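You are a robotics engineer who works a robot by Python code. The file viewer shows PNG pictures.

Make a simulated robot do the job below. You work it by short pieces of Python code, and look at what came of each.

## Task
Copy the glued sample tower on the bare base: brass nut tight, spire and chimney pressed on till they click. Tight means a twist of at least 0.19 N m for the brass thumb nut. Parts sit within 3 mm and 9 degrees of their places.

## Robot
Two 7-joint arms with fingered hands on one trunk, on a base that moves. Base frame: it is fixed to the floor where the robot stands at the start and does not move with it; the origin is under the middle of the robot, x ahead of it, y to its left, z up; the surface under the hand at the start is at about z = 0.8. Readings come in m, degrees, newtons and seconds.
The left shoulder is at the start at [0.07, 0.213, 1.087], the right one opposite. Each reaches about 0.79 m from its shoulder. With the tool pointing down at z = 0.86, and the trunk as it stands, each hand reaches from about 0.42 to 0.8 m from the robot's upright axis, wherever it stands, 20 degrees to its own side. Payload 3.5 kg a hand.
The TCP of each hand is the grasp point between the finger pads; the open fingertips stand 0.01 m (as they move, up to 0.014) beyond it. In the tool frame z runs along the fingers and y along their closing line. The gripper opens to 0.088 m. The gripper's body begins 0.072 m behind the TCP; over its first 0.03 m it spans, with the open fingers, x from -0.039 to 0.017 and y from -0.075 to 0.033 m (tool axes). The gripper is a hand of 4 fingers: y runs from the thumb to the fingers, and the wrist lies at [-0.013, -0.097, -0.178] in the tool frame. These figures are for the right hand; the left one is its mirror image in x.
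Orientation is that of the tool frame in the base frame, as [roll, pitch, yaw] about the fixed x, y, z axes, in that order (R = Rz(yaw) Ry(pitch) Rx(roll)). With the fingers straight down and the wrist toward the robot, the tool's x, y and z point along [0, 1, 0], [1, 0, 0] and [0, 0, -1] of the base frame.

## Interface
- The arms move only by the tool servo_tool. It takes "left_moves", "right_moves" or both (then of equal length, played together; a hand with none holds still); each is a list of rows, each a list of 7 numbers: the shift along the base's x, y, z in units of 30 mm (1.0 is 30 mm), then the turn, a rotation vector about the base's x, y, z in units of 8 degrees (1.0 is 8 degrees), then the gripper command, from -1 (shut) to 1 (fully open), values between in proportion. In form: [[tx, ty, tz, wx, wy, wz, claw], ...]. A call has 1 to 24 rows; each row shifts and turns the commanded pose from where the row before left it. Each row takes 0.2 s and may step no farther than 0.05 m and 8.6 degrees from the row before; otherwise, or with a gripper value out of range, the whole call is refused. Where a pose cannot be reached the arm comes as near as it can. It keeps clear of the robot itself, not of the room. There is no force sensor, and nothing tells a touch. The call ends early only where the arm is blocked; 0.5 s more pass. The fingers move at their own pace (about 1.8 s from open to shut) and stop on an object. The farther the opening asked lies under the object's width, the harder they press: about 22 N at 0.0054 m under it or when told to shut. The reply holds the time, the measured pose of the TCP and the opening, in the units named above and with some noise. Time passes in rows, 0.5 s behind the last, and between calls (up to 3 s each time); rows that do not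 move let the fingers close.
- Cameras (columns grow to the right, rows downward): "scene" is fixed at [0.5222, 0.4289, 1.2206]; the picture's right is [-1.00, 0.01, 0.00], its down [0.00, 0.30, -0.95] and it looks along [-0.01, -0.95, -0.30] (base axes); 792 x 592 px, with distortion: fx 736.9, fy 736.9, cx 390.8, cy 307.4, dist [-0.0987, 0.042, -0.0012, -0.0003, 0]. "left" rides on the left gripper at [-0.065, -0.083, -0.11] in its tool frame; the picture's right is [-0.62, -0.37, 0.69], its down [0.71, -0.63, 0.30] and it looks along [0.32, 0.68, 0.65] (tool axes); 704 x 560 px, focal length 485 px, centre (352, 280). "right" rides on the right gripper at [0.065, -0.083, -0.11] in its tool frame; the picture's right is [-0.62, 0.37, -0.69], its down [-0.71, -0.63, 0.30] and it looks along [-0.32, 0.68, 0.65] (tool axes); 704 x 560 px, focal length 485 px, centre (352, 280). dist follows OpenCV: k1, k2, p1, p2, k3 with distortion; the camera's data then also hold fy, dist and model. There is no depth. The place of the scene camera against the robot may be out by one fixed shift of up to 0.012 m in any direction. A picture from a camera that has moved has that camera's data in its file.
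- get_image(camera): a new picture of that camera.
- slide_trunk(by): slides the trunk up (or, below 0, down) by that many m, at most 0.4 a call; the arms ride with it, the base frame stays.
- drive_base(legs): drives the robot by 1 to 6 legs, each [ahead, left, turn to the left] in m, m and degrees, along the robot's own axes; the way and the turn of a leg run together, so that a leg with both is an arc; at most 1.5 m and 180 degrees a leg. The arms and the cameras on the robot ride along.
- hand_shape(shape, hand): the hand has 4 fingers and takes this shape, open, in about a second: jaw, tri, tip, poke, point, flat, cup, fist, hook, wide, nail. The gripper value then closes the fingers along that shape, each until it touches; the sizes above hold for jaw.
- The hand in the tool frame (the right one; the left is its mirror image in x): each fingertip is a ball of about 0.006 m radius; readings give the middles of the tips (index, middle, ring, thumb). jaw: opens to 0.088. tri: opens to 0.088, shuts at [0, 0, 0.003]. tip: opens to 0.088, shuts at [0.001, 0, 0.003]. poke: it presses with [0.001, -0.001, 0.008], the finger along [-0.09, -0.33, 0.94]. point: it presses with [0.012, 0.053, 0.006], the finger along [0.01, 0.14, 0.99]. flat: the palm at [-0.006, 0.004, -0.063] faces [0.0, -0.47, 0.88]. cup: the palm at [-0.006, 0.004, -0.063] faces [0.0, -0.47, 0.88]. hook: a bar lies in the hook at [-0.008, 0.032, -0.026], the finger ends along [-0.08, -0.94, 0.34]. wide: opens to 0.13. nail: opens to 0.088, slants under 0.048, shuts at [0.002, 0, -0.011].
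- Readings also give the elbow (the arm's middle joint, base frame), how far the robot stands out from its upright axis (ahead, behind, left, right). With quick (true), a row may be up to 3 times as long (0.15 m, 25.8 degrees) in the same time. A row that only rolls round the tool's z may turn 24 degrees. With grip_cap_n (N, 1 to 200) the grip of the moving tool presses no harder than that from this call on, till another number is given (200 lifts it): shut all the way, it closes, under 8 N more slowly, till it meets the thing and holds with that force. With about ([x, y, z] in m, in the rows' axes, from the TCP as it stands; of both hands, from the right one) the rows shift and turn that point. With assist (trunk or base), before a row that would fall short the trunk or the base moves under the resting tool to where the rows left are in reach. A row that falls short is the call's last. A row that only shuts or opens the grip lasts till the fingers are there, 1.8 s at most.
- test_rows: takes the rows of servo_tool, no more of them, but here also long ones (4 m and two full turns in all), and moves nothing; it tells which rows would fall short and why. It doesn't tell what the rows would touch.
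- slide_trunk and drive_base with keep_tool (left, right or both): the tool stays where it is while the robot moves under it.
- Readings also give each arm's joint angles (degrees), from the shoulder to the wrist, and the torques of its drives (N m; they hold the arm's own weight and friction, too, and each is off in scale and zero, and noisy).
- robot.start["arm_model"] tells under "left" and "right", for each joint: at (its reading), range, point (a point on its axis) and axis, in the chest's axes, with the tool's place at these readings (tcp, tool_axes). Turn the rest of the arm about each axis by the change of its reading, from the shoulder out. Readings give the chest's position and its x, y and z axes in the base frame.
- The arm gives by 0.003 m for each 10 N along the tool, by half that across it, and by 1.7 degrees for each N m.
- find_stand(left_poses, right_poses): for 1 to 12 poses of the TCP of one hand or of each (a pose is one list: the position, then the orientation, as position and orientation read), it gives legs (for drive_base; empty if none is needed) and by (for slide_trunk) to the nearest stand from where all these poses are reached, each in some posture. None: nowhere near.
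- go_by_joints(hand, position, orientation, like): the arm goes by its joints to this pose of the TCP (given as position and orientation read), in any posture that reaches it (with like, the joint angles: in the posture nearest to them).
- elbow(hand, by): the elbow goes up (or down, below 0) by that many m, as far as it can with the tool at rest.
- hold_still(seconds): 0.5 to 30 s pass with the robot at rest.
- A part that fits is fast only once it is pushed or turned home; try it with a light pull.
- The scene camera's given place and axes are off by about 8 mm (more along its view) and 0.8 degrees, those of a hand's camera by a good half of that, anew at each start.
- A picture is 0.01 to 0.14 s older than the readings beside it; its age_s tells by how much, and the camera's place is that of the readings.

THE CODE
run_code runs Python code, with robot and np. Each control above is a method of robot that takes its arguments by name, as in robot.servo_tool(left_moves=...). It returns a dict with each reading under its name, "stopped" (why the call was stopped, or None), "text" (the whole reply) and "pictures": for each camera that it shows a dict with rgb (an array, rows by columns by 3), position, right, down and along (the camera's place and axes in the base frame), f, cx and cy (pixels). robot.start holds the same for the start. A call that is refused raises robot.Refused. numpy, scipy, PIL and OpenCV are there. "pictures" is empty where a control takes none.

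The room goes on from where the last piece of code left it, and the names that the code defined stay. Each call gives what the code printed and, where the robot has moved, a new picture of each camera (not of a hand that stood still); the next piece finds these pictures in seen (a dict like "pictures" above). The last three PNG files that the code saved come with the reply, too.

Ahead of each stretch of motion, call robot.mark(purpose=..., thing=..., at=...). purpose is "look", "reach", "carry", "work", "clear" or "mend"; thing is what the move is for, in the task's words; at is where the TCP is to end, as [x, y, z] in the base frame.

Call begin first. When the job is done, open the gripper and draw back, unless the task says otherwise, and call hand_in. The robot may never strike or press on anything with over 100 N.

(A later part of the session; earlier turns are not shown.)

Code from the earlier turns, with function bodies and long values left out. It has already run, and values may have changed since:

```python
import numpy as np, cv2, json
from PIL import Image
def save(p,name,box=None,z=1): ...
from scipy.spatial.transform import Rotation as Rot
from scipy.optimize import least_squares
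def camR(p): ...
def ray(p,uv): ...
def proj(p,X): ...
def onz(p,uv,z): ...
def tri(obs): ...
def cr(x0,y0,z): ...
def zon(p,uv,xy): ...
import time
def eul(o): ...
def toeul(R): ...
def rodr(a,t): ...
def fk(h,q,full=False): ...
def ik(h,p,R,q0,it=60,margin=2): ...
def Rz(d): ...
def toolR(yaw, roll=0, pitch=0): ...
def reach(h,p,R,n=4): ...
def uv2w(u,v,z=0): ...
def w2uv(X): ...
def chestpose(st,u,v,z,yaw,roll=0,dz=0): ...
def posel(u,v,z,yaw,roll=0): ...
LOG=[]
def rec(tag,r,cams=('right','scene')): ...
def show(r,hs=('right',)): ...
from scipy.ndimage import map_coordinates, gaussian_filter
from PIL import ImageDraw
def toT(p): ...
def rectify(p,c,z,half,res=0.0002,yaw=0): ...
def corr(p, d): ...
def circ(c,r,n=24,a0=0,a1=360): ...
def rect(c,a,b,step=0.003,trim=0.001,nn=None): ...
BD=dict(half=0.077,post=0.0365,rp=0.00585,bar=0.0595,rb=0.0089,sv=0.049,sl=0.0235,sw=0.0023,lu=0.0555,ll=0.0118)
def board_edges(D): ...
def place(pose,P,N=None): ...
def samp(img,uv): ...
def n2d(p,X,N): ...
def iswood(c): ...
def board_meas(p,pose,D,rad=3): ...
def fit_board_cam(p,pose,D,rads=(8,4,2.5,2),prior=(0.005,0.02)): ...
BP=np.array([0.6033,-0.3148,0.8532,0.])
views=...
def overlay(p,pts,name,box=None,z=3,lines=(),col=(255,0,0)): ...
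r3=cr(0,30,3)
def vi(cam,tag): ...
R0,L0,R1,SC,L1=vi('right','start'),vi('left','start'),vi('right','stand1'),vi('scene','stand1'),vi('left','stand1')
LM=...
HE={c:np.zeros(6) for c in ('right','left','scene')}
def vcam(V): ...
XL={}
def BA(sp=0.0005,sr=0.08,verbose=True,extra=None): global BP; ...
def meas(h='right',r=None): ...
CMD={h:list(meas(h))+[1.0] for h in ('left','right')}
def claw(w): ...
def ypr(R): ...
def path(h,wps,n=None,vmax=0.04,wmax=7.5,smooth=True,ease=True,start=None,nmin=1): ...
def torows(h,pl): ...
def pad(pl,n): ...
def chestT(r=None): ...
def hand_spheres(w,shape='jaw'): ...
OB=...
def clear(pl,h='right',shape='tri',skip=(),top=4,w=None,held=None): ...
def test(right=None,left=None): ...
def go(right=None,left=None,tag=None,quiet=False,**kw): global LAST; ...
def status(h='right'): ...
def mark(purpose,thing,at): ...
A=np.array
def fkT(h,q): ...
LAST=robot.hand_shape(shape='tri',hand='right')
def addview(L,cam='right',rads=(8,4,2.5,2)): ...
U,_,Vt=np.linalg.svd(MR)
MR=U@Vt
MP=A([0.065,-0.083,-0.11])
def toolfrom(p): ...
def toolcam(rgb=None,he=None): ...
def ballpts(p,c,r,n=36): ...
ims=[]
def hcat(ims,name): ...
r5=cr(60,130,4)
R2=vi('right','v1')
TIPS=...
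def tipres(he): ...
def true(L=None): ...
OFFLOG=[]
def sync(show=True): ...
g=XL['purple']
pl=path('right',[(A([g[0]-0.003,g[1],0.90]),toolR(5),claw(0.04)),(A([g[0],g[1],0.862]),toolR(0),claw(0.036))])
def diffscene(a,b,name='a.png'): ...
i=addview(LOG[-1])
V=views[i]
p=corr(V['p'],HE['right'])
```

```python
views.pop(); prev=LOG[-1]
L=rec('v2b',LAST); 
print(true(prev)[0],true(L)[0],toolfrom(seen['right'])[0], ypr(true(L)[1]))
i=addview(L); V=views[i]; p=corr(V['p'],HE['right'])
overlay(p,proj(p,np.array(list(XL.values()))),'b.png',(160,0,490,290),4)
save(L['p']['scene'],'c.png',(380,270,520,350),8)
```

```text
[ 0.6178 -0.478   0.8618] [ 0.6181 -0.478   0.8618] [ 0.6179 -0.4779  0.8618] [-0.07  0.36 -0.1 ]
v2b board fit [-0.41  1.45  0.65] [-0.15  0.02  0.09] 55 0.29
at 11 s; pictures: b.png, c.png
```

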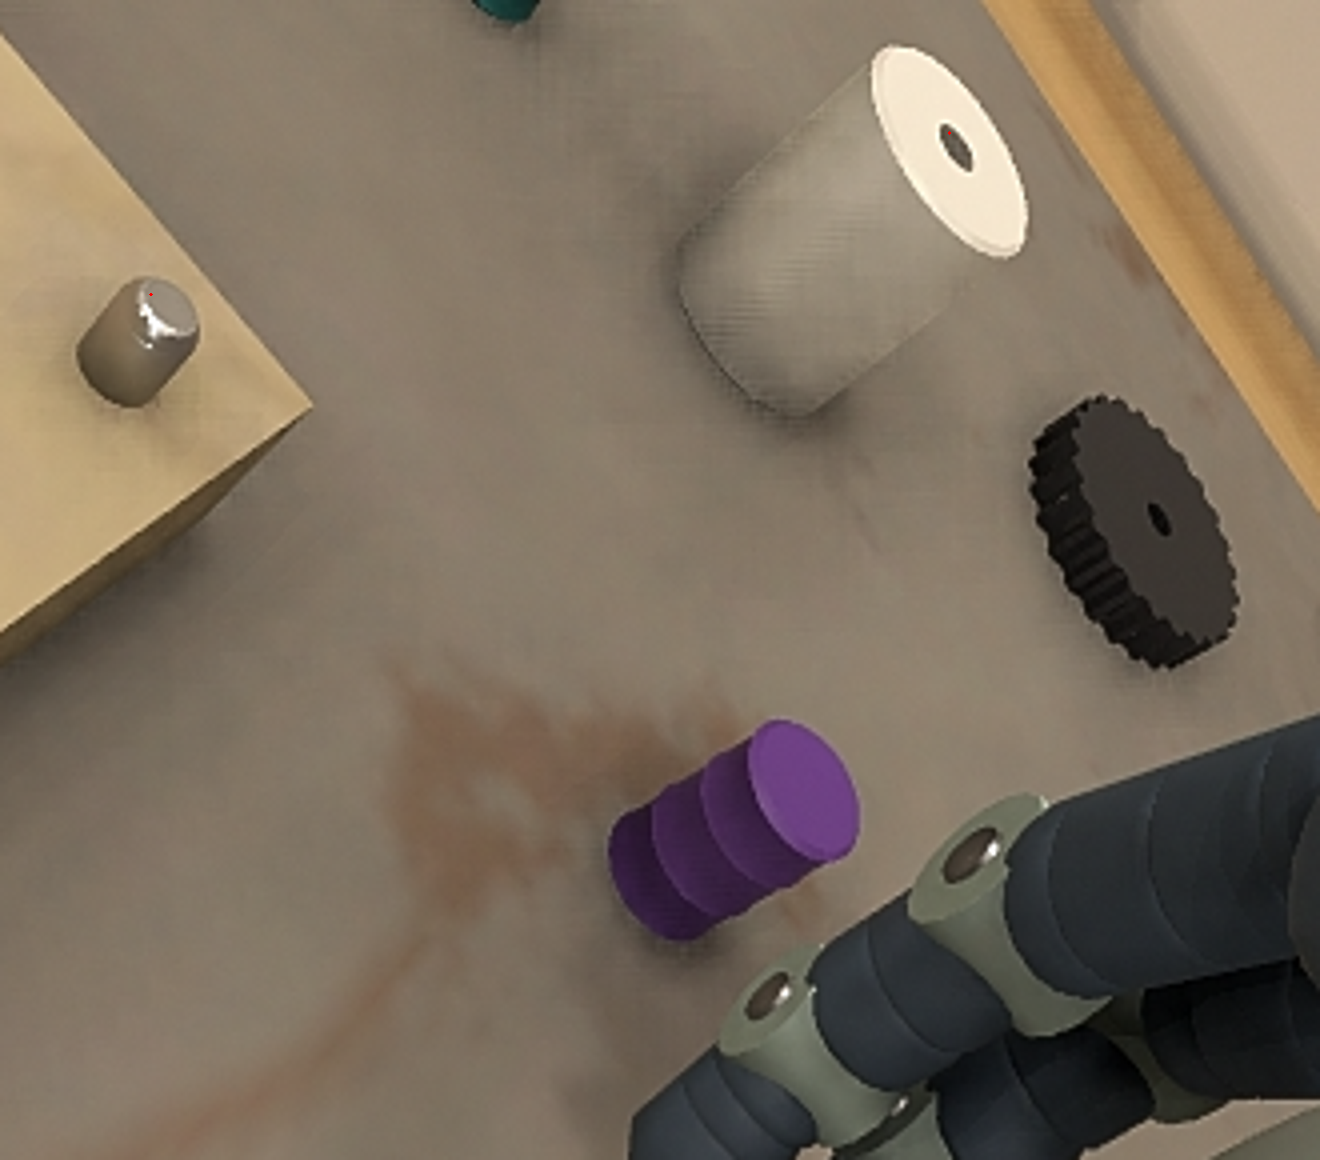

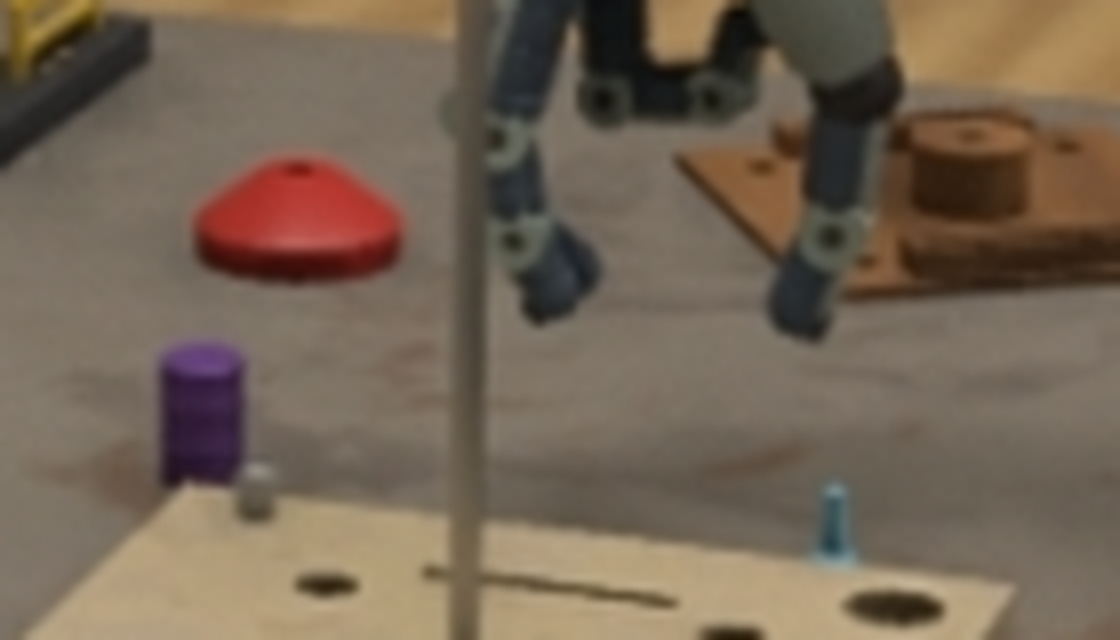

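```python
r6=cr(160,0,4); R3=i
LM['lantern'][R3]=r6(957,147); LM['pintop'][R3]=r6(169,306); LM['gear']={R3:r6(1160,518),R1:r3(893,341)}
LM['purple2']={R3:r6(804,790),SC:cr(380,270,8)(203,360)}
LM['pintop'].pop(SC)
BA(extra=tipres); print(tipres(HE)*3); print({k:XL[k] for k in ('purple','purple2','teal','pintop','lantern','gear','spire')})
print(onz(vcam(views[R3]),r6(804,790),XL['purple'][2]))
```

```text
cost 80.65876145973064 BP [ 0.615  -0.3231  0.8346 -0.0107] sd [0.001  0.0006 0.0012 0.1167]
{'half': np.float64(79.98), 'post': np.float64(37.96), 'rp': np.float64(6.16), 'bar': np.float64(61.95), 'rb': np.float64(9.31), 'sv': np.float64(50.96), 'sl': np.float64(24.34), 'sw': np.float64(2.31), 'lu': np.float64(57.98), 'll': np.float64(12.28)}
right [2.883  4.7792 4.9821] [-0.1954 -0.1064  0.0828] sd [0.4149 0.472  1.1453]
left [-0.1922  0.107  -2.1425] [-0.4104  0.1429  0.0244] sd [1.1955 0.9812 1.1945]
scene [-1.2971  2.6199  1.4037] [-0.6067 -0.2796  0.3208] sd [2.4684 1.5746 2.3174]
right start [ 0.33  0.1  -0.04] [ 0.05 -0.03 -0.01]
left start [0.03 0.07 0.04] [ 0.    0.01 -0.03]
right stand1 [ 0.05 -0.2  -0.05] [-0.05  0.03 -0.01]
scene stand1 [ 0.  0. -0.] [ 0. -0.  0.]
left stand1 [-0.1  -0.07 -0.  ] [-0.    0.01  0.04]
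right v1 [-0.15 -0.47 -0.03] [-0.01  0.03 -0.08]
right v2b [-0.2   0.54  0.07] [ 0.02 -0.    0.08]
{('b', 0): 0.13, ('b', 2): 0.14, ('b', 3): 0.25, ('b', 4): 0.09, ('b', 5): 0.14, ('b', 6): 0.2}
[ 0.6073  0.4652  0.1052 -0.6788  3.3894  2.241  -0.4906  0.3003 -0.768  -0.666  -1.528   1.8268 -0.4528 -2.9805]
{'purple': array([ 0.6185, -0.4783,  0.837 ]), 'purple2': array([ 0.7149, -0.4673,  0.8367]), 'teal': array([ 0.8119, -0.3665,  0.837 ]), 'pintop': array([ 0.6762, -0.3911,  0.845 ]), 'lantern': array([ 0.8133, -0.4265,  0.8529]), 'gear': array([ 0.8714, -0.4997,  0.8208]), 'spire': array([ 0.5745, -0.4257,  0.8404])}
[ 0.7144 -0.4672  0.837 ]
at 11 s; pictures: none, as the robot has not moved
```

```python
BD.update(half=0.08,post=0.038,bar=0.062,sv=0.051,lu=0.058)
ZT=0.8105
def setob(k,X,r=None,z=None): OB[k]=(X[0],X[1],r or OB[k][2],z or X[2])
setob('purple',XL['purple2']); 
for k in ('teal','lantern','spire','gear','roof','nut','chim','spool','post1','post2','post3','post4'): setob(k,XL[k])
OB['rod']=(BP[0],BP[1],0.003,1.045)
def look(tag,wait=0.7,**k):
    time.sleep(wait); L=rec(tag,LAST); sync(**k); return L
sync(False)
g=XL['purple2'].copy()
mark('reach','purple barrel',[g[0],g[1],0.834])
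pl=path('right',[(A([g[0],g[1],0.864]),toolR(10),claw(0.036))],vmax=0.04); 
pl+=path('right',[(A([g[0],g[1],0.834]),toolR(10),claw(0.036))],start=pl[-1],n=2); clear(pl,skip=['purple'])
go(pl); L=look('g_purple')
def hcam(L=None): return corr(toT((L or LOG[-1])['p']['right']),HE['right'])
def scam(L=None): return corr(toT((L or LOG[-1])['p']['scene']),HE['scene'])
p=hcam(); overlay(p,np.vstack([proj(p,circ(g,0.0088,36)[0]),proj(p,circ([g[0],g[1],ZT],0.0088,36)[0])]),'a.png',(220,250,440,470),4)
```

```text
n 6 ik 0.0 q [114.  12. -36.  70. -44.  -3.  -7.] clear mm: [('floor', 13, 6, 28), ('spire', 46, 1, 28), ('lantern', 51, 6, 6), ('rod', 64, 4, 55)]
t12.7 right at [ 0.7155 -0.4662  0.8348] ypr [9.9 0.1 0.3] err mm [0.6 1.2 0.8] deg [ 0.05  0.31 -0.1 ] w 0.0349 
  q [114.8, 11.6, -36.0, 71.0, -43.5, -3.4, -7.6] tq [16.34, -3.16, -2.13, -3.6, -0.11, 0.43, 0.0] elb [ 0.438 -0.367  1.185] chest [ 0.1029 -0.0794  1.0873]
true [ 0.7154 -0.4663  0.8325] [9.79 0.05 0.31] true-cmd mm [ 0.55  1.06 -1.5 ] deg [ 0.    0.31 -0.21]
at 13 s; pictures: scene, right, a.png
```

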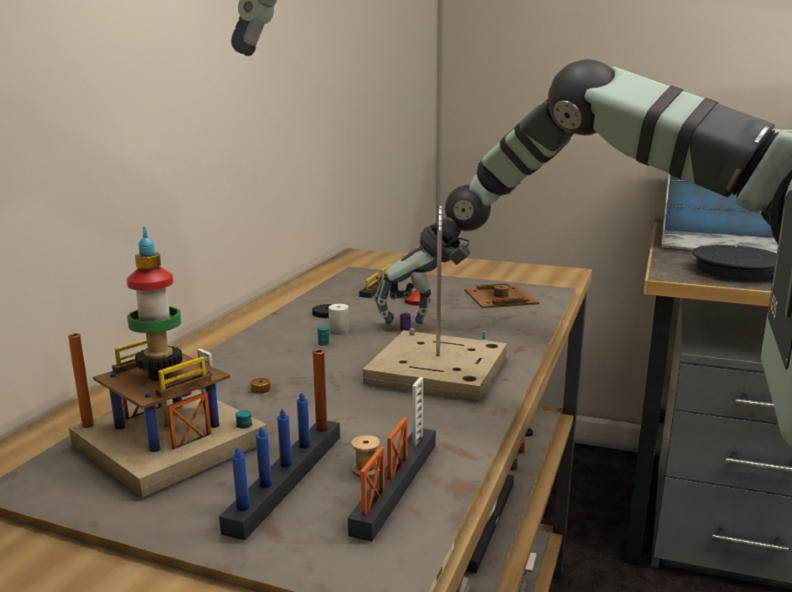

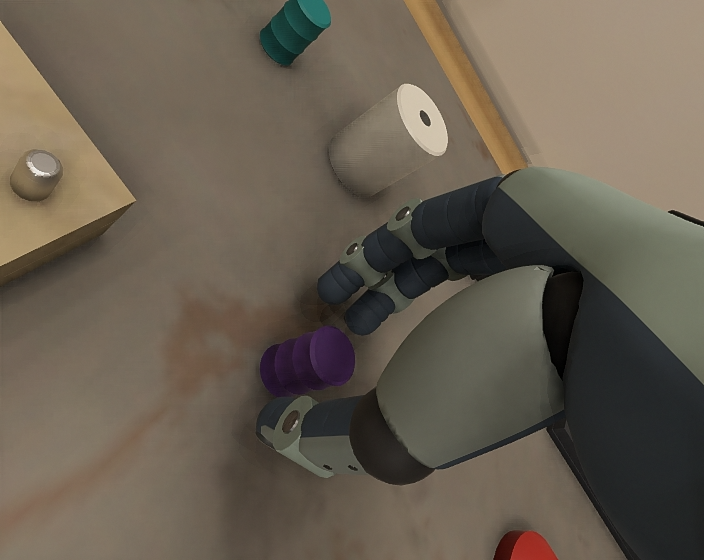

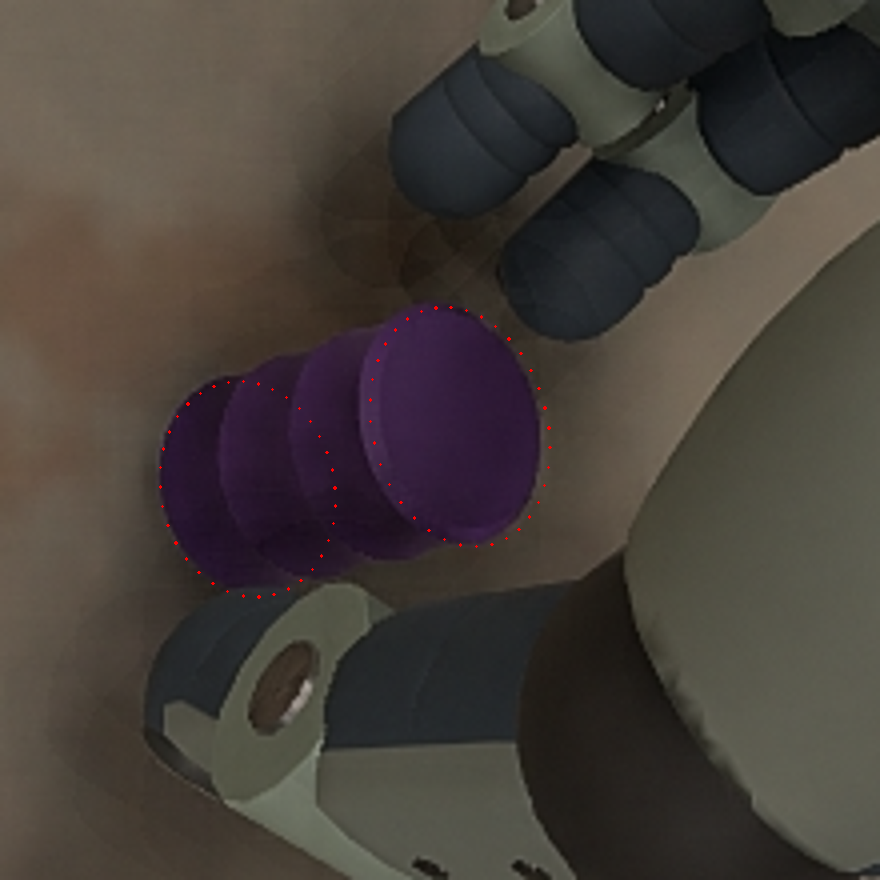

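```python
def bpt(u,v,z=0): return place(BP,A([[u,v,z]]))[0]
def grip(c,cap=None,extra=1,quiet=True):
    p,R,_=CMD['right']; kw={'grip_cap_n':cap} if cap else {}
    go([[p,R,c]]*(1+extra),quiet=quiet,**kw); print('width',LAST['right_grip_width'],LAST['right_fingertips'])
pl=[[A([g[0],g[1],0.834]),toolR(10),claw(0.026)],[A([g[0],g[1],0.834]),toolR(10),-1],[A([g[0],g[1],0.834]),toolR(10),-1]]
go(pl,grip_cap_n=10); print(LAST['right_fingertips']); L=look('c_purple')
t=bpt(-0.062,-0.062); print(t)
mark('carry','purple barrel',[t[0],t[1],0.846])
pl=path('right',[(A([g[0],g[1],0.875]),None,None),(A([0.60,-0.42,0.885]),toolR(5),None),(A([t[0],t[1],0.875]),toolR(0),None),(A([t[0],t[1],0.863]),toolR(0),None)],vmax=0.035)
clear(pl,skip=['purple'],w=0.018,held=A([[0,0,0.015,0.009]]))
if 0.012<LAST['right_grip_width']<0.02:
    go(pl); L=look('h_purple')
```

```text
t14.4 right at [ 0.7157 -0.468   0.8371] ypr [10.4 -0.3 -0.4] err mm [ 0.9 -0.7  3.1] deg [-0.22 -0.45  0.4 ] w 0.0113 
  q [115.0, 11.6, -36.3, 71.5, -43.8, -2.7, -8.5] tq [15.46, -2.87, -2.14, -3.68, -0.15, 0.36, 0.04] elb [ 0.437 -0.368  1.189] chest [ 0.1027 -0.0792  1.0873]
[[0.0068, 0.0117, 0.0036], [-0.0069, 0.0114, 0.0029], [-0.0204, -0.0058, -0.0492], [0.0, -0.0119, 0.0017]]
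true [ 0.7154 -0.4675  0.8343] [10.26 -0.23 -0.47] true-cmd mm [ 0.51 -0.19  0.25] deg [-0.14 -0.51  0.26]
[ 0.553  -0.3851  0.8346]
n 8 ik 0.2 q [135.  -8. -40. 127. -44.  20. -17.] clear mm: [('floor', 4, 8, 57), ('spire', 19, 7, 57), ('pin', 46, 4, 0), ('rod', 52, 8, 38)]
at 14 s; pictures: scene, right
```

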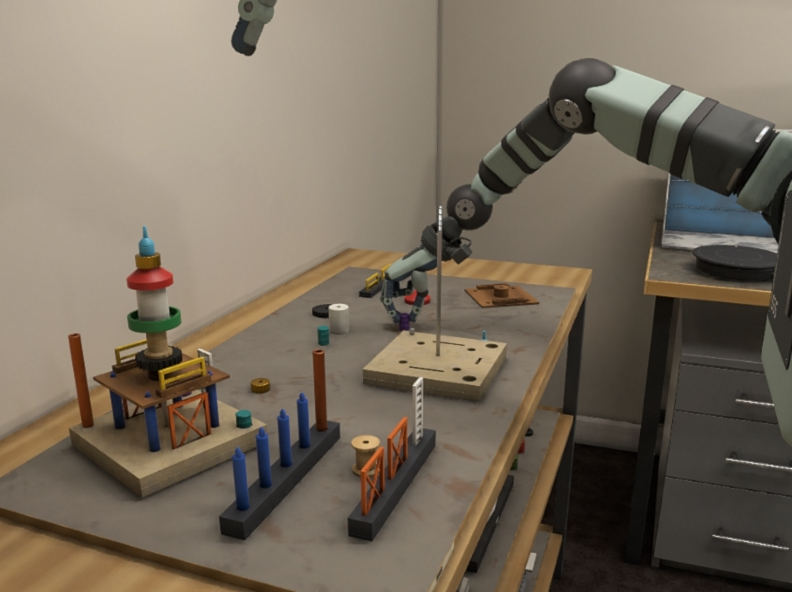

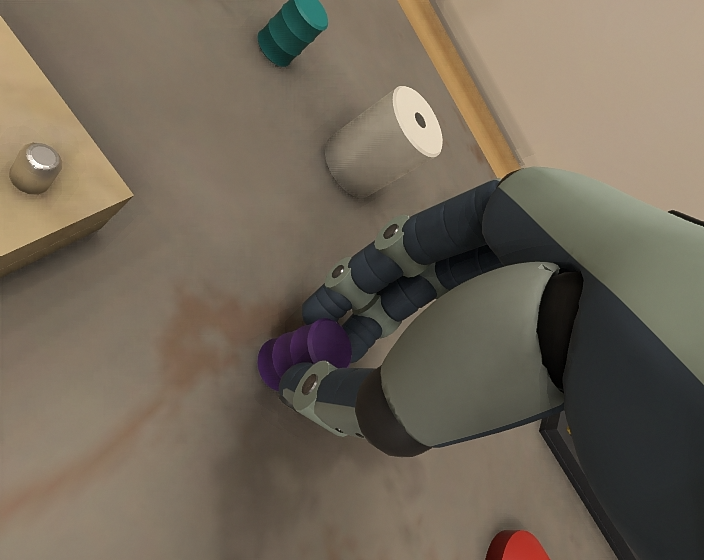

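```python
from scipy.spatial import ConvexHull
def axisR(tx,ty):
    a=A([tx,ty,1.]); a/=np.linalg.norm(a); v=np.cross([0,0,1.],a); s=np.linalg.norm(v)
    return np.eye(3) if s<1e-9 else rodr(v/s,np.arcsin(s))
def rev_pts(prof,n=96):
    t=np.linspace(0,2*np.pi,n,endpoint=False)
    return np.vstack([np.stack([r*np.cos(t),r*np.sin(t),0*t+h],1) for r,h in prof])
def hull_samples(p,Xl,R,c,step=2.0):
    """silhouette samples of convex point set; returns local 3D pts, 2D pts, outward normals"""
    uv=proj(p,Xl@R.T+c); hv=ConvexHull(uv).vertices; a=uv[hv]; b=np.roll(a,-1,0); ln=np.linalg.norm(b-a,axis=1); s=np.r_[0,np.cumsum(ln)]
    ts=np.arange(0,s[-1],step); k=np.searchsorted(s,ts,side='right')-1; f=((ts-s[k])/np.maximum(ln[k],1e-9))[:,None]
    Pl=Xl[hv][k]*(1-f)+Xl[np.roll(hv,-1)][k]*f; d=(b-a)[k]/np.maximum(ln[k],1e-9)[:,None]; n=np.stack([d[:,1],-d[:,0]],1)
    return Pl,proj(p,Pl@R.T+c),n
def hsv(c):
    c=np.asarray(c,np.float32); o=cv2.cvtColor(c.reshape(-1,1,3)/255,cv2.COLOR_RGB2HSV).reshape(c.shape); return o[...,0],o[...,1],o[...,2]
def hue_test(h0,h1,smin,vmin=0.05,vmax=1.01):
    def f(c):
        h,s,v=hsv(c); return ((h-h0)%360<=(h1-h0)%360)&(s>=smin)&(v>=vmin)&(v<=vmax)
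    return f
COL=dict(purple=hue_test(255,325,0.35),teal=hue_test(150,195,0.5),blue=hue_test(205,250,0.55),orange=hue_test(8,32,0.68),chim=hue_test(8,32,0.62),yellow=hue_test(38,58,0.65),
 red=hue_test(345,12,0.55),green=hue_test(100,155,0.45),brass=hue_test(28,50,0.65),cyan=hue_test(180,210,0.35,0.2))
def isbg(c):
    h,s,v=hsv(c); return (h>12)&(h<50)&(s>0.08)&(s<0.62)&(v>0.06)
def edge_col(p,a,n,inside,outside=isbg,rad=4,gap=2.0):
    img=p['rgb'].astype(np.float32); s=np.arange(-rad-gap-1,rad+gap+1.01,0.25); prof=samp(img,a[:,None]+s[None,:,None]*n[:,None]); G=int(gap*4)
    ins=inside(prof); out=outside(prof)&~ins; d=np.zeros(ins.shape); d[:,2:-2]=np.linalg.norm(prof[:,4:]-prof[:,:-4],axis=2)
    valid=np.zeros_like(ins); valid[:,G:-G]=ins[:,:-2*G]&out[:,2*G:]; valid&=(abs(s)<=rad)[None]
    dv=d*valid; k=dv.argmax(1); i=np.arange(len(k)); w=np.clip(d-0.4*dv[i,k][:,None],0,None)*(abs(s[None]-s[k][:,None])<=1.25)
    off=(w*s).sum(1)/np.maximum(w.sum(1),1e-6); H,W=img.shape[:2]
    ok=(dv[i,k]>5)&(a[:,0]>4)&(a[:,0]<W-4)&(a[:,1]>4)&(a[:,1]<H-4)
    return ok,a+off[:,None]*n
def fit_rev(cams,prof,x0,sig,inside,rads=(8,4,2,1.5),outside=isbg,keep=None,draw=None,F=None):
    """x=[cx,cy,cz,tx,ty,dr]; prof heights relative to c along the axis; sig: prior sigmas"""
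    x=np.array(x0,float); sig=np.array(sig,float); Xl=rev_pts(prof); rad_=Xl*[1,1,0]; rad_/=np.maximum(np.linalg.norm(rad_,axis=1),1e-9)[:,None]
    def world(Pl,x):
        u=Pl*[1,1,0]; u=u/np.maximum(np.linalg.norm(u,axis=1),1e-9)[:,None]
        return (Pl+x[5]*u)@axisR(x[3],x[4]).T+x[:3]
    for rad in rads:
        M=[]
        for j,p in enumerate(cams):
            sc_=p.get('dist') is not None
            Pl,_,n=hull_samples(p,Xl,axisR(x[3],x[4]),x[:3],1.0 if sc_ else 2.0); a=proj(p,world(Pl,x)); ok,m=edge_col(p,a,n,inside,outside,min(rad,3) if sc_ else rad)
            if keep: ok&=keep(j,Pl,m)
            M.append((p,Pl[ok],m[ok],n[ok],0.5 if sc_ else 0.4))
        f=lambda y:np.concatenate([((proj(p,world(Pl,y))-m)*n).sum(1)/s for p,Pl,m,n,s in M]+[(y-x0)/sig])
        res=least_squares(f,x,loss='cauchy',f_scale=max(1.5,rad),x_scale=[1e-3]*3+[0.02]*2+[1e-3]); x=res.x
    sd=np.sqrt(np.diag(np.linalg.pinv(res.jac.T@res.jac))); e=res.fun[:-6]
    print('fit c',x[:3],'tilt deg',np.degrees(x[3:5]).round(2),'dr mm',round(x[5]*1000,2),'| sd mm',(sd[:3]*1000).round(2),'deg',np.degrees(sd[3:5]).round(2),'n',[len(m[1]) for m in M],'rms',round(float(np.median(abs(e))*1.48*0.4),2))
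    if draw:
        ims=[]
        for p,Pl,m,n,s in M:
            uv=proj(p,world(Xl,x)); hl=uv[ConvexHull(uv).vertices]; lo=hl.min(0);hi=hl.max(0); mg=14 if p.get('dist') is not None else 30
            box=np.r_[lo-mg,hi+mg]; z=min(10,620/max(box[2]-box[0],box[3]-box[1]))
            ims.append(overlay(p,m,None,box,z,lines=[np.vstack([hl,hl[:1]])]))
        hcat(ims,draw)
    return x
def boardcams(L=None,v=True):
    L=L or LOG[-1]; p=hcam(L); d,n,e=fit_board_cam(p,BP,BD,(6,3,2),prior=(0.0012,0.003)); pc=corr(p,d)
    if v: 
        t=true(L)[0]; print('board fit: shift at TCP mm',((camR(pc).T@(camR(p)@(t-p['position']))+pc['position']-t)*1000).round(2),'deg',np.degrees(camR(p).T@d[3:]).round(2),n,round(e,2))
    return pc,scam(L)
BARREL=[(0.0078,0),(0.0088,0.001),(0.0088,0.0252),(0.0078,0.0262)]
for L in LOG[-2:]:
    pc,ps=boardcams(L); print(proj(pc,[XL['lantern'],XL['pintop']]))
    x=fit_rev([pc,ps],BARREL,[g[0],g[1],ZT,0,0,0],[0.003,0.003,0.002,0.05,0.05,0.0005],COL['purple'],draw='a.png' if L is LOG[-2] else 'b.png')
```

```text
board fit: shift at TCP mm [ 0.42 -0.27  0.24] deg [ 0.02 -0.03 -0.  ] 12 0.08
[[427.1854 116.9198]
 [ 39.3646 162.9471]]
fit c [ 0.714  -0.4665  0.8115] tilt deg [ 3.05 -1.52] dr mm -0.11 | sd mm [0.15 0.1  0.19] deg [0.45 0.31] n [120, 54] rms 0.29
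Traceback (most recent call last):
  File "code29", line 66, in <module>
    x=fit_rev([pc,ps],BARREL,[g[0],g[1],ZT,0,0,0],[0.003,0.003,0.002,0.05,0.05,0.0005],COL['purple'],draw='a.png' if L is LOG[-2] else 'b.png')
  File "code29", line 55, in fit_rev
    ims.append(overlay(p,m,None,box,z,lines=[np.vstack([hl,hl[:1]])]))
               ~~~~~~~^^^^^^^^^^^^^^^^^^^^^^^^^^^^^^^^^^^^^^^^^^^^^^^
  File "code12", line 62, in overlay
    im=Image.fromarray(p['rgb']); box=box or (0,0,im.width,im.height); box=tuple(int(b) for b in box)
                                      ^^^^^^^^^^^^^^^^^^^^^^^^^^^^^^^
ValueError: The truth value of an array with more than one element is ambiguous. Use a.any() or a.all()
at 14 s; pictures: none, as the robot has not moved
```

```python
def overlay(p,pts,name,box=None,z=3,lines=(),col=(255,0,0)):
    im=Image.fromarray(p['rgb']); box=(0,0,im.width,im.height) if box is None else box; box=tuple(int(b) for b in box)
    im=im.crop(box).resize((int((box[2]-box[0])*z),int((box[3]-box[1])*z)),Image.BICUBIC); dr=ImageDraw.Draw(im)
    for Ln in lines: dr.line([((u-box[0])*z,(v-box[1])*z) for u,v in Ln],fill=(0,255,0),width=1)
    for uv in np.reshape(pts,(-1,2)):
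        x,y=(uv[0]-box[0])*z,(uv[1]-box[1])*z; dr.ellipse((x-1.2,y-1.2,x+1.2,y+1.2),fill=col)
    if name: im.save(name)
    return im
im=LOG[-1]['p']['right']['rgb']
for uv in [(60,120),(110,190),(30,230),(200,150),(150,400),(260,480),(330,410),(450,370),(420,215),(200,340)]: print(uv,im[uv[1],uv[0]],np.round(hsv(im[uv[1],uv[0]][None]),2).ravel())
def iswood(c):
    h,s,v=hsv(c); return (h>28)&(h<48)&(s>0.24)&(s<0.55)&(v>0.25)
for L in LOG[-2:]:
    pc,ps=boardcams(L); print(proj(pc,[XL['lantern'],XL['pintop']]))
    x=fit_rev([pc,ps],BARREL,[g[0],g[1],ZT,0,0,0],[0.003,0.003,0.002,0.05,0.05,0.0005],COL['purple'],draw='a.png' if L is LOG[-2] else 'b.png')
```

```text
(60, 120) [159 138 105] [36.67  0.34  0.62]
(110, 190) [162 139 103] [36.61  0.36  0.64]
(30, 230) [168 145 107] [37.38  0.36  0.66]
(200, 150) [118 103  90] [27.86  0.24  0.46]
(150, 400) [118 103  87] [30.97  0.26  0.46]
(260, 480) [77 67 57] [30.    0.26  0.3 ]
(330, 410) [82 80 68] [51.43  0.17  0.32]
(450, 370) [88 87 75] [55.38  0.15  0.35]
(420, 215) [41 45 47] [200.     0.13   0.18]
(200, 340) [107  89  73] [28.24  0.32  0.42]
board fit: shift at TCP mm [ 0.42 -0.27  0.24] deg [ 0.02 -0.03 -0.  ] 12 0.08
[[427.1854 116.9198]
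 [ 39.3646 162.9471]]
fit c [ 0.714  -0.4665  0.8115] tilt deg [ 3.05 -1.52] dr mm -0.11 | sd mm [0.15 0.1  0.19] deg [0.45 0.31] n [120, 54] rms 0.29
board fit: shift at TCP mm [ 0.06 -0.27 -0.04] deg [-0.01 -0.01  0.05] 12 0.08
[[422.3721 119.1293]
 [ 38.9748 155.5381]]
fit c [ 0.7154 -0.4663  0.8116] tilt deg [ 4.26 -0.28] dr mm -0.13 | sd mm [0.23 0.12 0.23] deg [1.1  0.45] n [60, 38] rms 0.3
at 14 s; pictures: a.png, b.png
```

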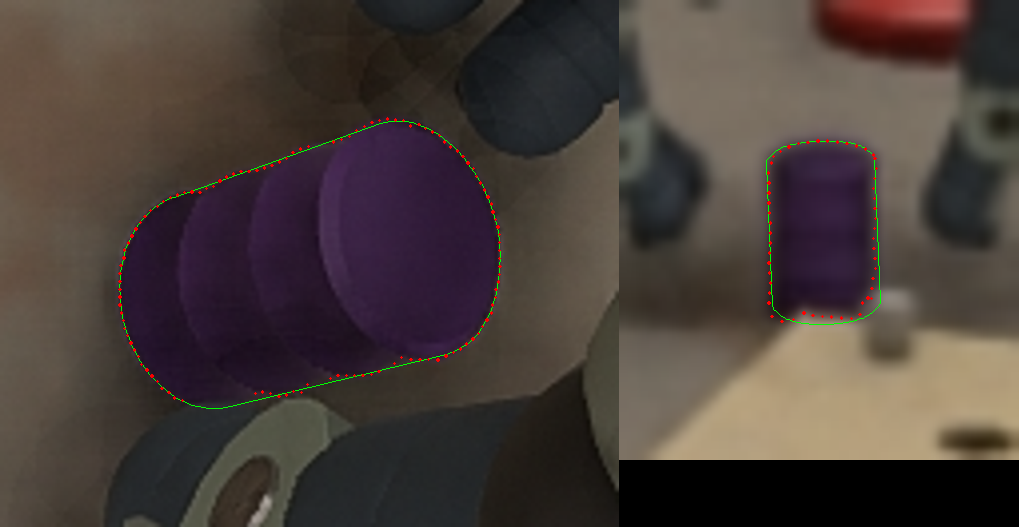

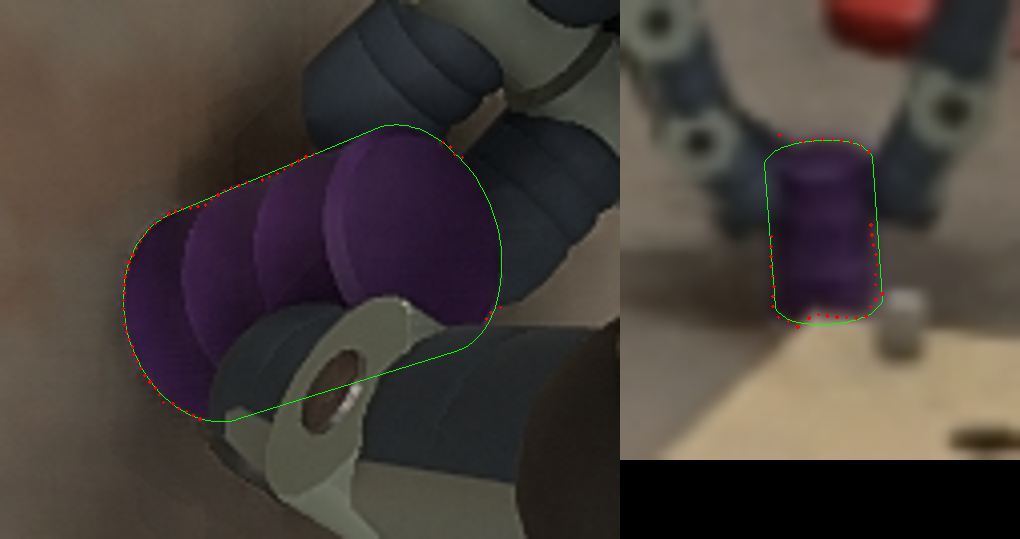

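```python
def hull_idx(p,X,step):
    uv=proj(p,X); hv=ConvexHull(uv).vertices; a=uv[hv]; b=np.roll(a,-1,0); ln=np.linalg.norm(b-a,axis=1); s=np.r_[0,np.cumsum(ln)]
    ts=np.arange(0,s[-1],step); k=np.searchsorted(s,ts,side='right')-1; f=((ts-s[k])/np.maximum(ln[k],1e-9))[:,None]
    d=(b-a)[k]/np.maximum(ln[k],1e-9)[:,None]; return hv[k],np.roll(hv,-1)[k],f,np.stack([d[:,1],-d[:,0]],1)
def fit_hull(cams,model,x0,sig,inside,rads=(8,4,2,1.5),outside=isbg,keep=None,draw=None,extra=None,xs=None,sw=(0.4,0.6),v=True,zmax=620):
    """model(x,j)-> 3D points (world) of a convex body for camera j"""
    x0=np.array(x0,float); x=x0.copy(); sig=np.array(sig,float)
    for rad in rads:
        M=[]
        for j,p in enumerate(cams):
            sc_=p.get('dist') is not None; X=model(x,j); i0,i1,f,n=hull_idx(p,X,1.0 if sc_ else 2.0); Xs=X[i0]*(1-f)+X[i1]*f
            ok,m=edge_col(p,proj(p,Xs),n,inside,outside,min(rad,3) if sc_ else rad)
            if keep: ok&=keep(j,Xs,m,n)
            M.append((p,i0[ok],i1[ok],f[ok],m[ok],n[ok],sw[1] if sc_ else sw[0]))
        def F(y):
            o=[]
            for j,(p,i0,i1,f,m,n,s) in enumerate(M):
                X=model(y,j); o.append(((proj(p,X[i0]*(1-f)+X[i1]*f)-m)*n).sum(1)/s)
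            return np.concatenate(o)
        def G(y):
            e=F(y); c=max(1.5,rad); e=np.sign(e)*c*np.sqrt(np.log1p((e/c)**2))
            return np.concatenate([e,(y-x0)/sig]+([extra(y)] if extra else []))
        res=least_squares(G,x,x_scale=np.minimum(sig,0.02)); x=res.x
    sd=np.sqrt(np.diag(np.linalg.pinv(res.jac.T@res.jac))); e=F(x)
    if v: print('fit',x.round(4),'sd*1e3',(sd*1000).round(2),'n',[len(m[1]) for m in M],'rms',round(float(np.median(abs(e))*1.48*0.4),2))
    if draw:
        ims=[]
        for j,(p,i0,i1,f,m,n,s) in enumerate(M):
            uv=proj(p,model(x,j)); hl=uv[ConvexHull(uv).vertices]; lo=hl.min(0);hi=hl.max(0); mg=14 if p.get('dist') is not None else 30
            box=np.r_[lo-mg,hi+mg]; z=min(10,zmax/max(box[2]-box[0],box[3]-box[1]))
            ims.append(overlay(p,m,None,box,z,lines=[np.vstack([hl,hl[:1]])]))
        hcat(ims,draw)
    return x
def barrel(r,H,c): return [(r-c,0),(r,c),(r,H-c),(r-c,H)]
Lg=[L for L in LOG if L['tag']=='g_purple'][0]
x=fit_hull([vcam(views[R3]),boardcams(Lg)[0]],lambda x,j:rev_pts(barrel(*x[3:6]))+x[:3]+(x[6:9] if j else 0),[g[0],g[1],ZT,0.0088,0.026,0.001,0,0,0],[.003,.003,.003,.001,.003,.001,.0005,.0005,.0005],COL['purple'],draw='a.png')
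t_=XL['teal']
x=fit_hull([vcam(views[k]) for k in (R1,R2,L1,SC)],lambda x,j:rev_pts(barrel(*x[3:6]))+x[:3],[t_[0],t_[1],ZT,0.0088,0.026,0.001],[.003,.003,.003,.001,.003,.001],COL['teal'],draw='b.png',zmax=380)
t_=XL['purple']
x=fit_hull([vcam(views[k]) for k in (R1,R2,SC)],lambda x,j:rev_pts(barrel(*x[3:6]))+x[:3],[t_[0],t_[1],ZT,0.0088,0.026,0.001],[.003,.003,.003,.001,.003,.001],COL['purple'])
```

```text
board fit: shift at TCP mm [ 0.42 -0.27  0.24] deg [ 0.02 -0.03 -0.  ] 12 0.08
fit [ 0.7157 -0.4676  0.8103  0.0087  0.0267  0.0006 -0.0001  0.0003 -0.0004] sd*1e3 [0.98 0.26 0.86 0.06 0.64 0.35 0.44 0.09 0.24] n [90, 119] rms 0.34
fit [ 0.8127 -0.3666  0.8107  0.0086  0.0265  0.0005] sd*1e3 [0.11 0.04 0.37 0.04 0.69 0.38] n [40, 47, 49, 49] rms 0.19
fit [ 0.6193 -0.4788  0.8094  0.0088  0.0283  0.0014] sd*1e3 [0.12 0.04 0.47 0.04 0.82 0.43] n [45, 65, 57] rms 0.2
at 14 s; pictures: a.png, b.png
```

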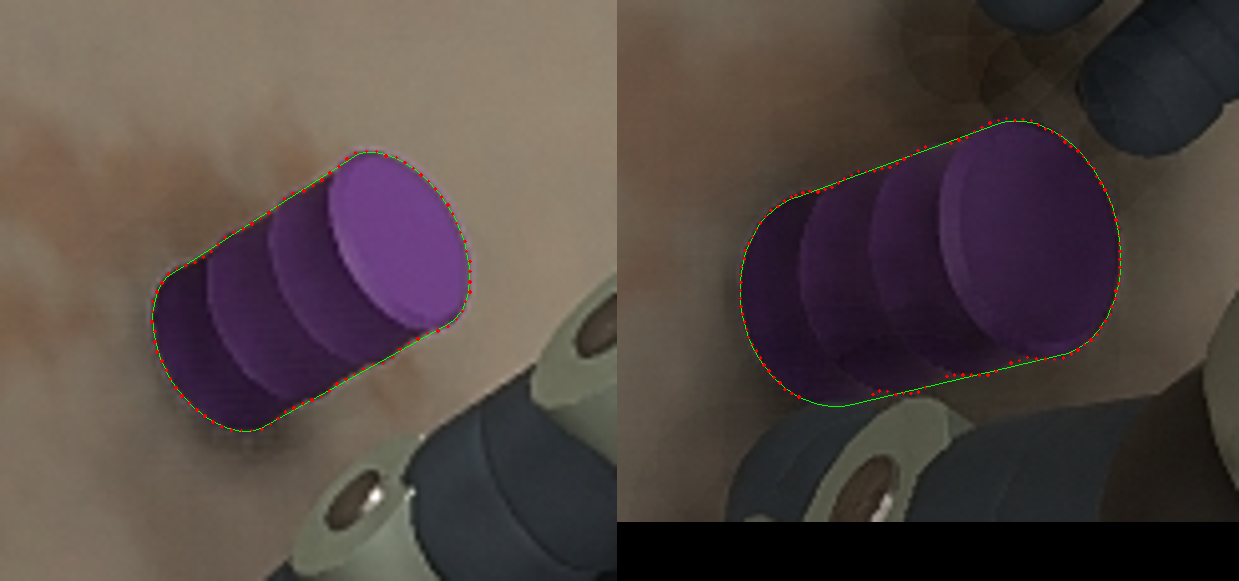

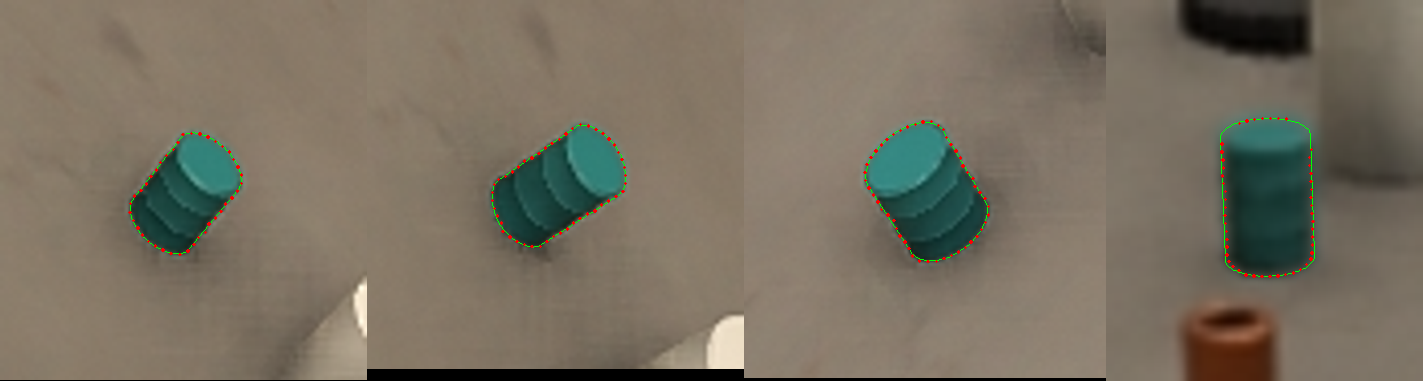

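```python
BARREL=barrel(0.0087,0.0266,0.0006)
def revmodel(prof):
    Xl=rev_pts(prof); return lambda x,j:Xl@axisR(x[3],x[4]).T+x[:3]
pc,ps=boardcams()
x=fit_hull([pc],revmodel(BARREL),[g[0],g[1],ZT,0,0],[.003,.003,.0003,.03,.03],COL['purple'])
def intool(c,ax=None,L=None):
    p,R=true(L); return (R.T@(c-p), R.T@(ax if ax is not None else A([0,0,1.])))
HELD=intool(x[:3],axisR(x[3],x[4])[:,2]); print(HELD)
t=bpt(-0.062,-0.062); zt_=BP[2]+0.003+HELD[0][2]
pl=path('right',[(A([g[0],g[1],0.875]),None,None),(A([0.60,-0.42,0.885]),toolR(5),None),(A([t[0],t[1],0.877]),toolR(0),None),(A([t[0],t[1],zt_]),toolR(0),None)],vmax=0.035)
go(pl); L=look('h_purple')
def heldfit(prof,col,target,sig=(.0015,.0015,.0007,.03,.03),**k):
    pc,ps=boardcams(); p,R=true(); c=p+R@HELD[0]; a=R@HELD[1]
    x=fit_hull([pc,ps],revmodel(prof),np.r_[c,a[:2]/a[2]],sig,COL[col],draw='a.png',**k)
    print('pred',c,'| bottom - target mm',((x[:3]-target)*1000).round(2),'tilt deg',np.degrees(x[3:5]).round(2)); return x
x=heldfit(BARREL,'purple',t)
```

```text
board fit: shift at TCP mm [ 0.06 -0.27 -0.04] deg [-0.01 -0.01  0.05] 12 0.08
fit [ 0.7168 -0.4668  0.8104  0.0072  0.0191] sd*1e3 [ 0.16  0.08  0.28 10.23  5.59] n [60] rms 0.37
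(array([0.0005, 0.0013, 0.0238]), array([ 0.0136,  0.0187, -0.9997]))
t16.6 right at [ 0.5523 -0.3851  0.8639] ypr [0.3 0.1 0.2] err mm [-0.7  0.1  2.5] deg [0.1 0.2 0.3] w 0.0102 
  q [134.5, -9.6, -41.6, 127.8, -46.2, 20.0, -16.8] tq [11.76, -1.91, -3.15, -1.78, -0.21, 0.24, 0.03] elb [ 0.394 -0.264  1.274] chest [ 0.1031 -0.0789  1.0866]
true [ 0.5511 -0.3857  0.8619] [0.2  0.14 0.2 ] true-cmd mm [-1.95 -0.54  0.54] deg [0.14 0.2  0.2 ]
board fit: shift at TCP mm [0.56 0.24 1.28] deg [ 0.05 -0.05 -0.04] 203 0.18
fit [ 0.5533 -0.3852  0.8381  0.0586  0.0034] sd*1e3 [0.12 0.09 0.22 8.67 7.44] n [54, 38] rms 0.29
pred [ 0.5523 -0.3851  0.8381] | bottom - target mm [ 0.25 -0.04  3.54] tilt deg [3.36 0.19]
at 17 s; pictures: scene, right, a.png
```

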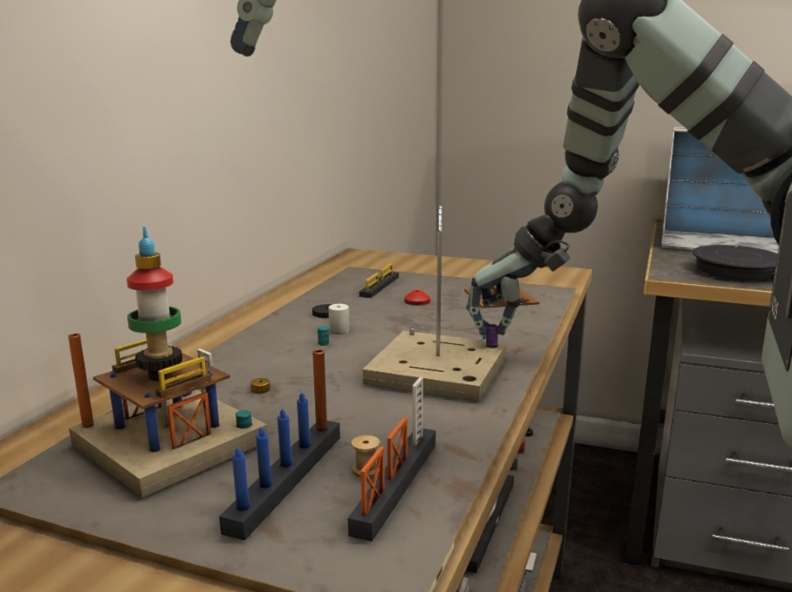

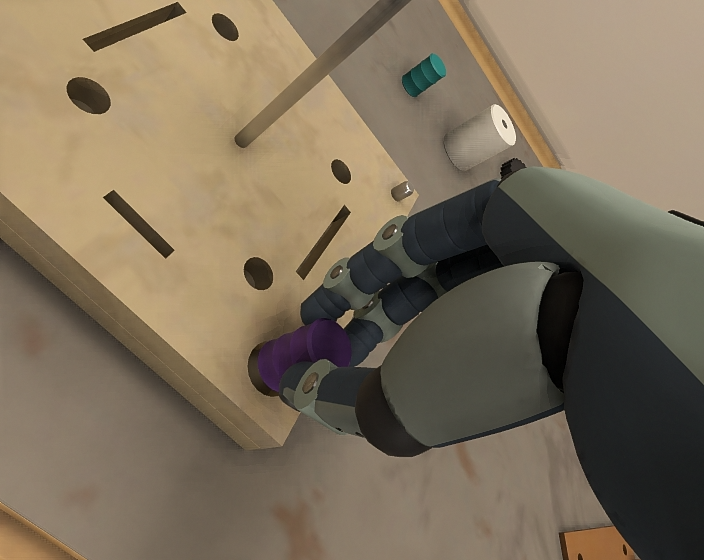

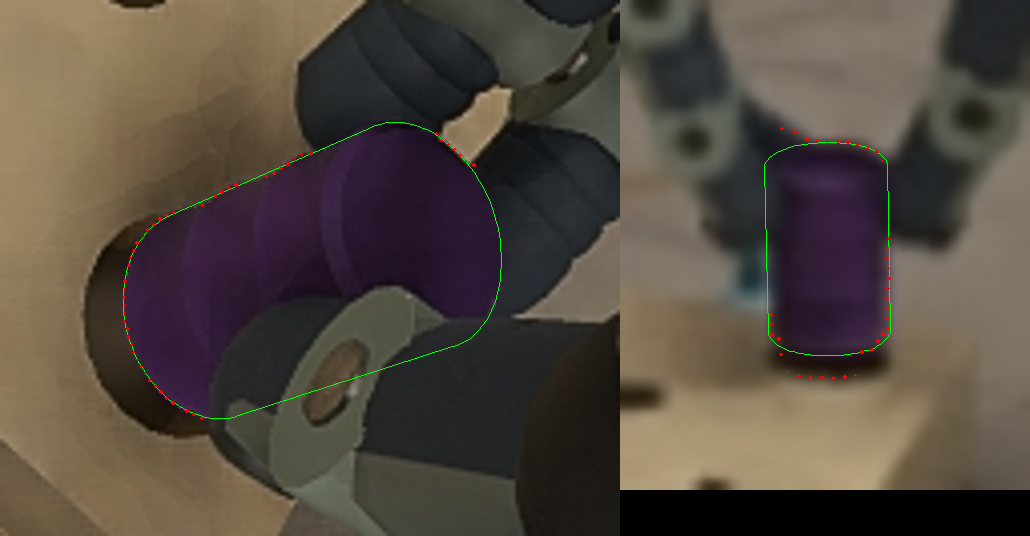

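```python
def blob(p,uv,rad=7,dark=True):
    # centroid of a dark hole near uv
    g=p['rgb'].astype(float).mean(2); c=np.array(uv,float)
    for it in range(3):
        x0,y0=int(c[0]-rad),int(c[1]-rad); w=g[y0:y0+2*rad+1,x0:x0+2*rad+1]; Y,X=np.mgrid[y0:y0+2*rad+1,x0:x0+2*rad+1]+0.5
        m=(X-c[0])**2+(Y-c[1])**2<=rad**2; hi=np.percentile(w[m],70); lo=np.percentile(w[m],3); W=np.clip((hi-w)/(hi-lo)*2.5-0.75,0,1)*m
        c=A([(W*X).sum(),(W*Y).sum()])/W.sum()
    return c
Lc=[L for L in LOG if L['tag']=='c_purple'][0]; Lh=LOG[-1]
ims=[]
for L in (Lg,Lc):
    p=hcam(L); ims.append(overlay(p,proj(p,[XL['pintop'],bpt(0.08,-0.08)]),None,(0,130,150,230),5))
hcat(ims,'a.png')
for L in (Lg,Lc,Lh):
    p=hcam(L); u=proj(p,XL['lantern']); print(u,blob(p,u,10 if L is not Lh else 7))
p=boardcams(Lh)[0]; overlay(p,proj(p,[XL['pintop'],XL['lantern'],XL['teal']]),'b.png',(370,40,540,220),5)
```

```text
[428.5082 116.8784] [425.1975 118.449 ]
[422.5715 119.5497] [420.3164 120.1972]
[506.8895 122.3268] [509.8407 121.4708]
board fit: shift at TCP mm [0.56 0.24 1.28] deg [ 0.05 -0.05 -0.04] 203 0.18
at 17 s; pictures: a.png, b.png
```

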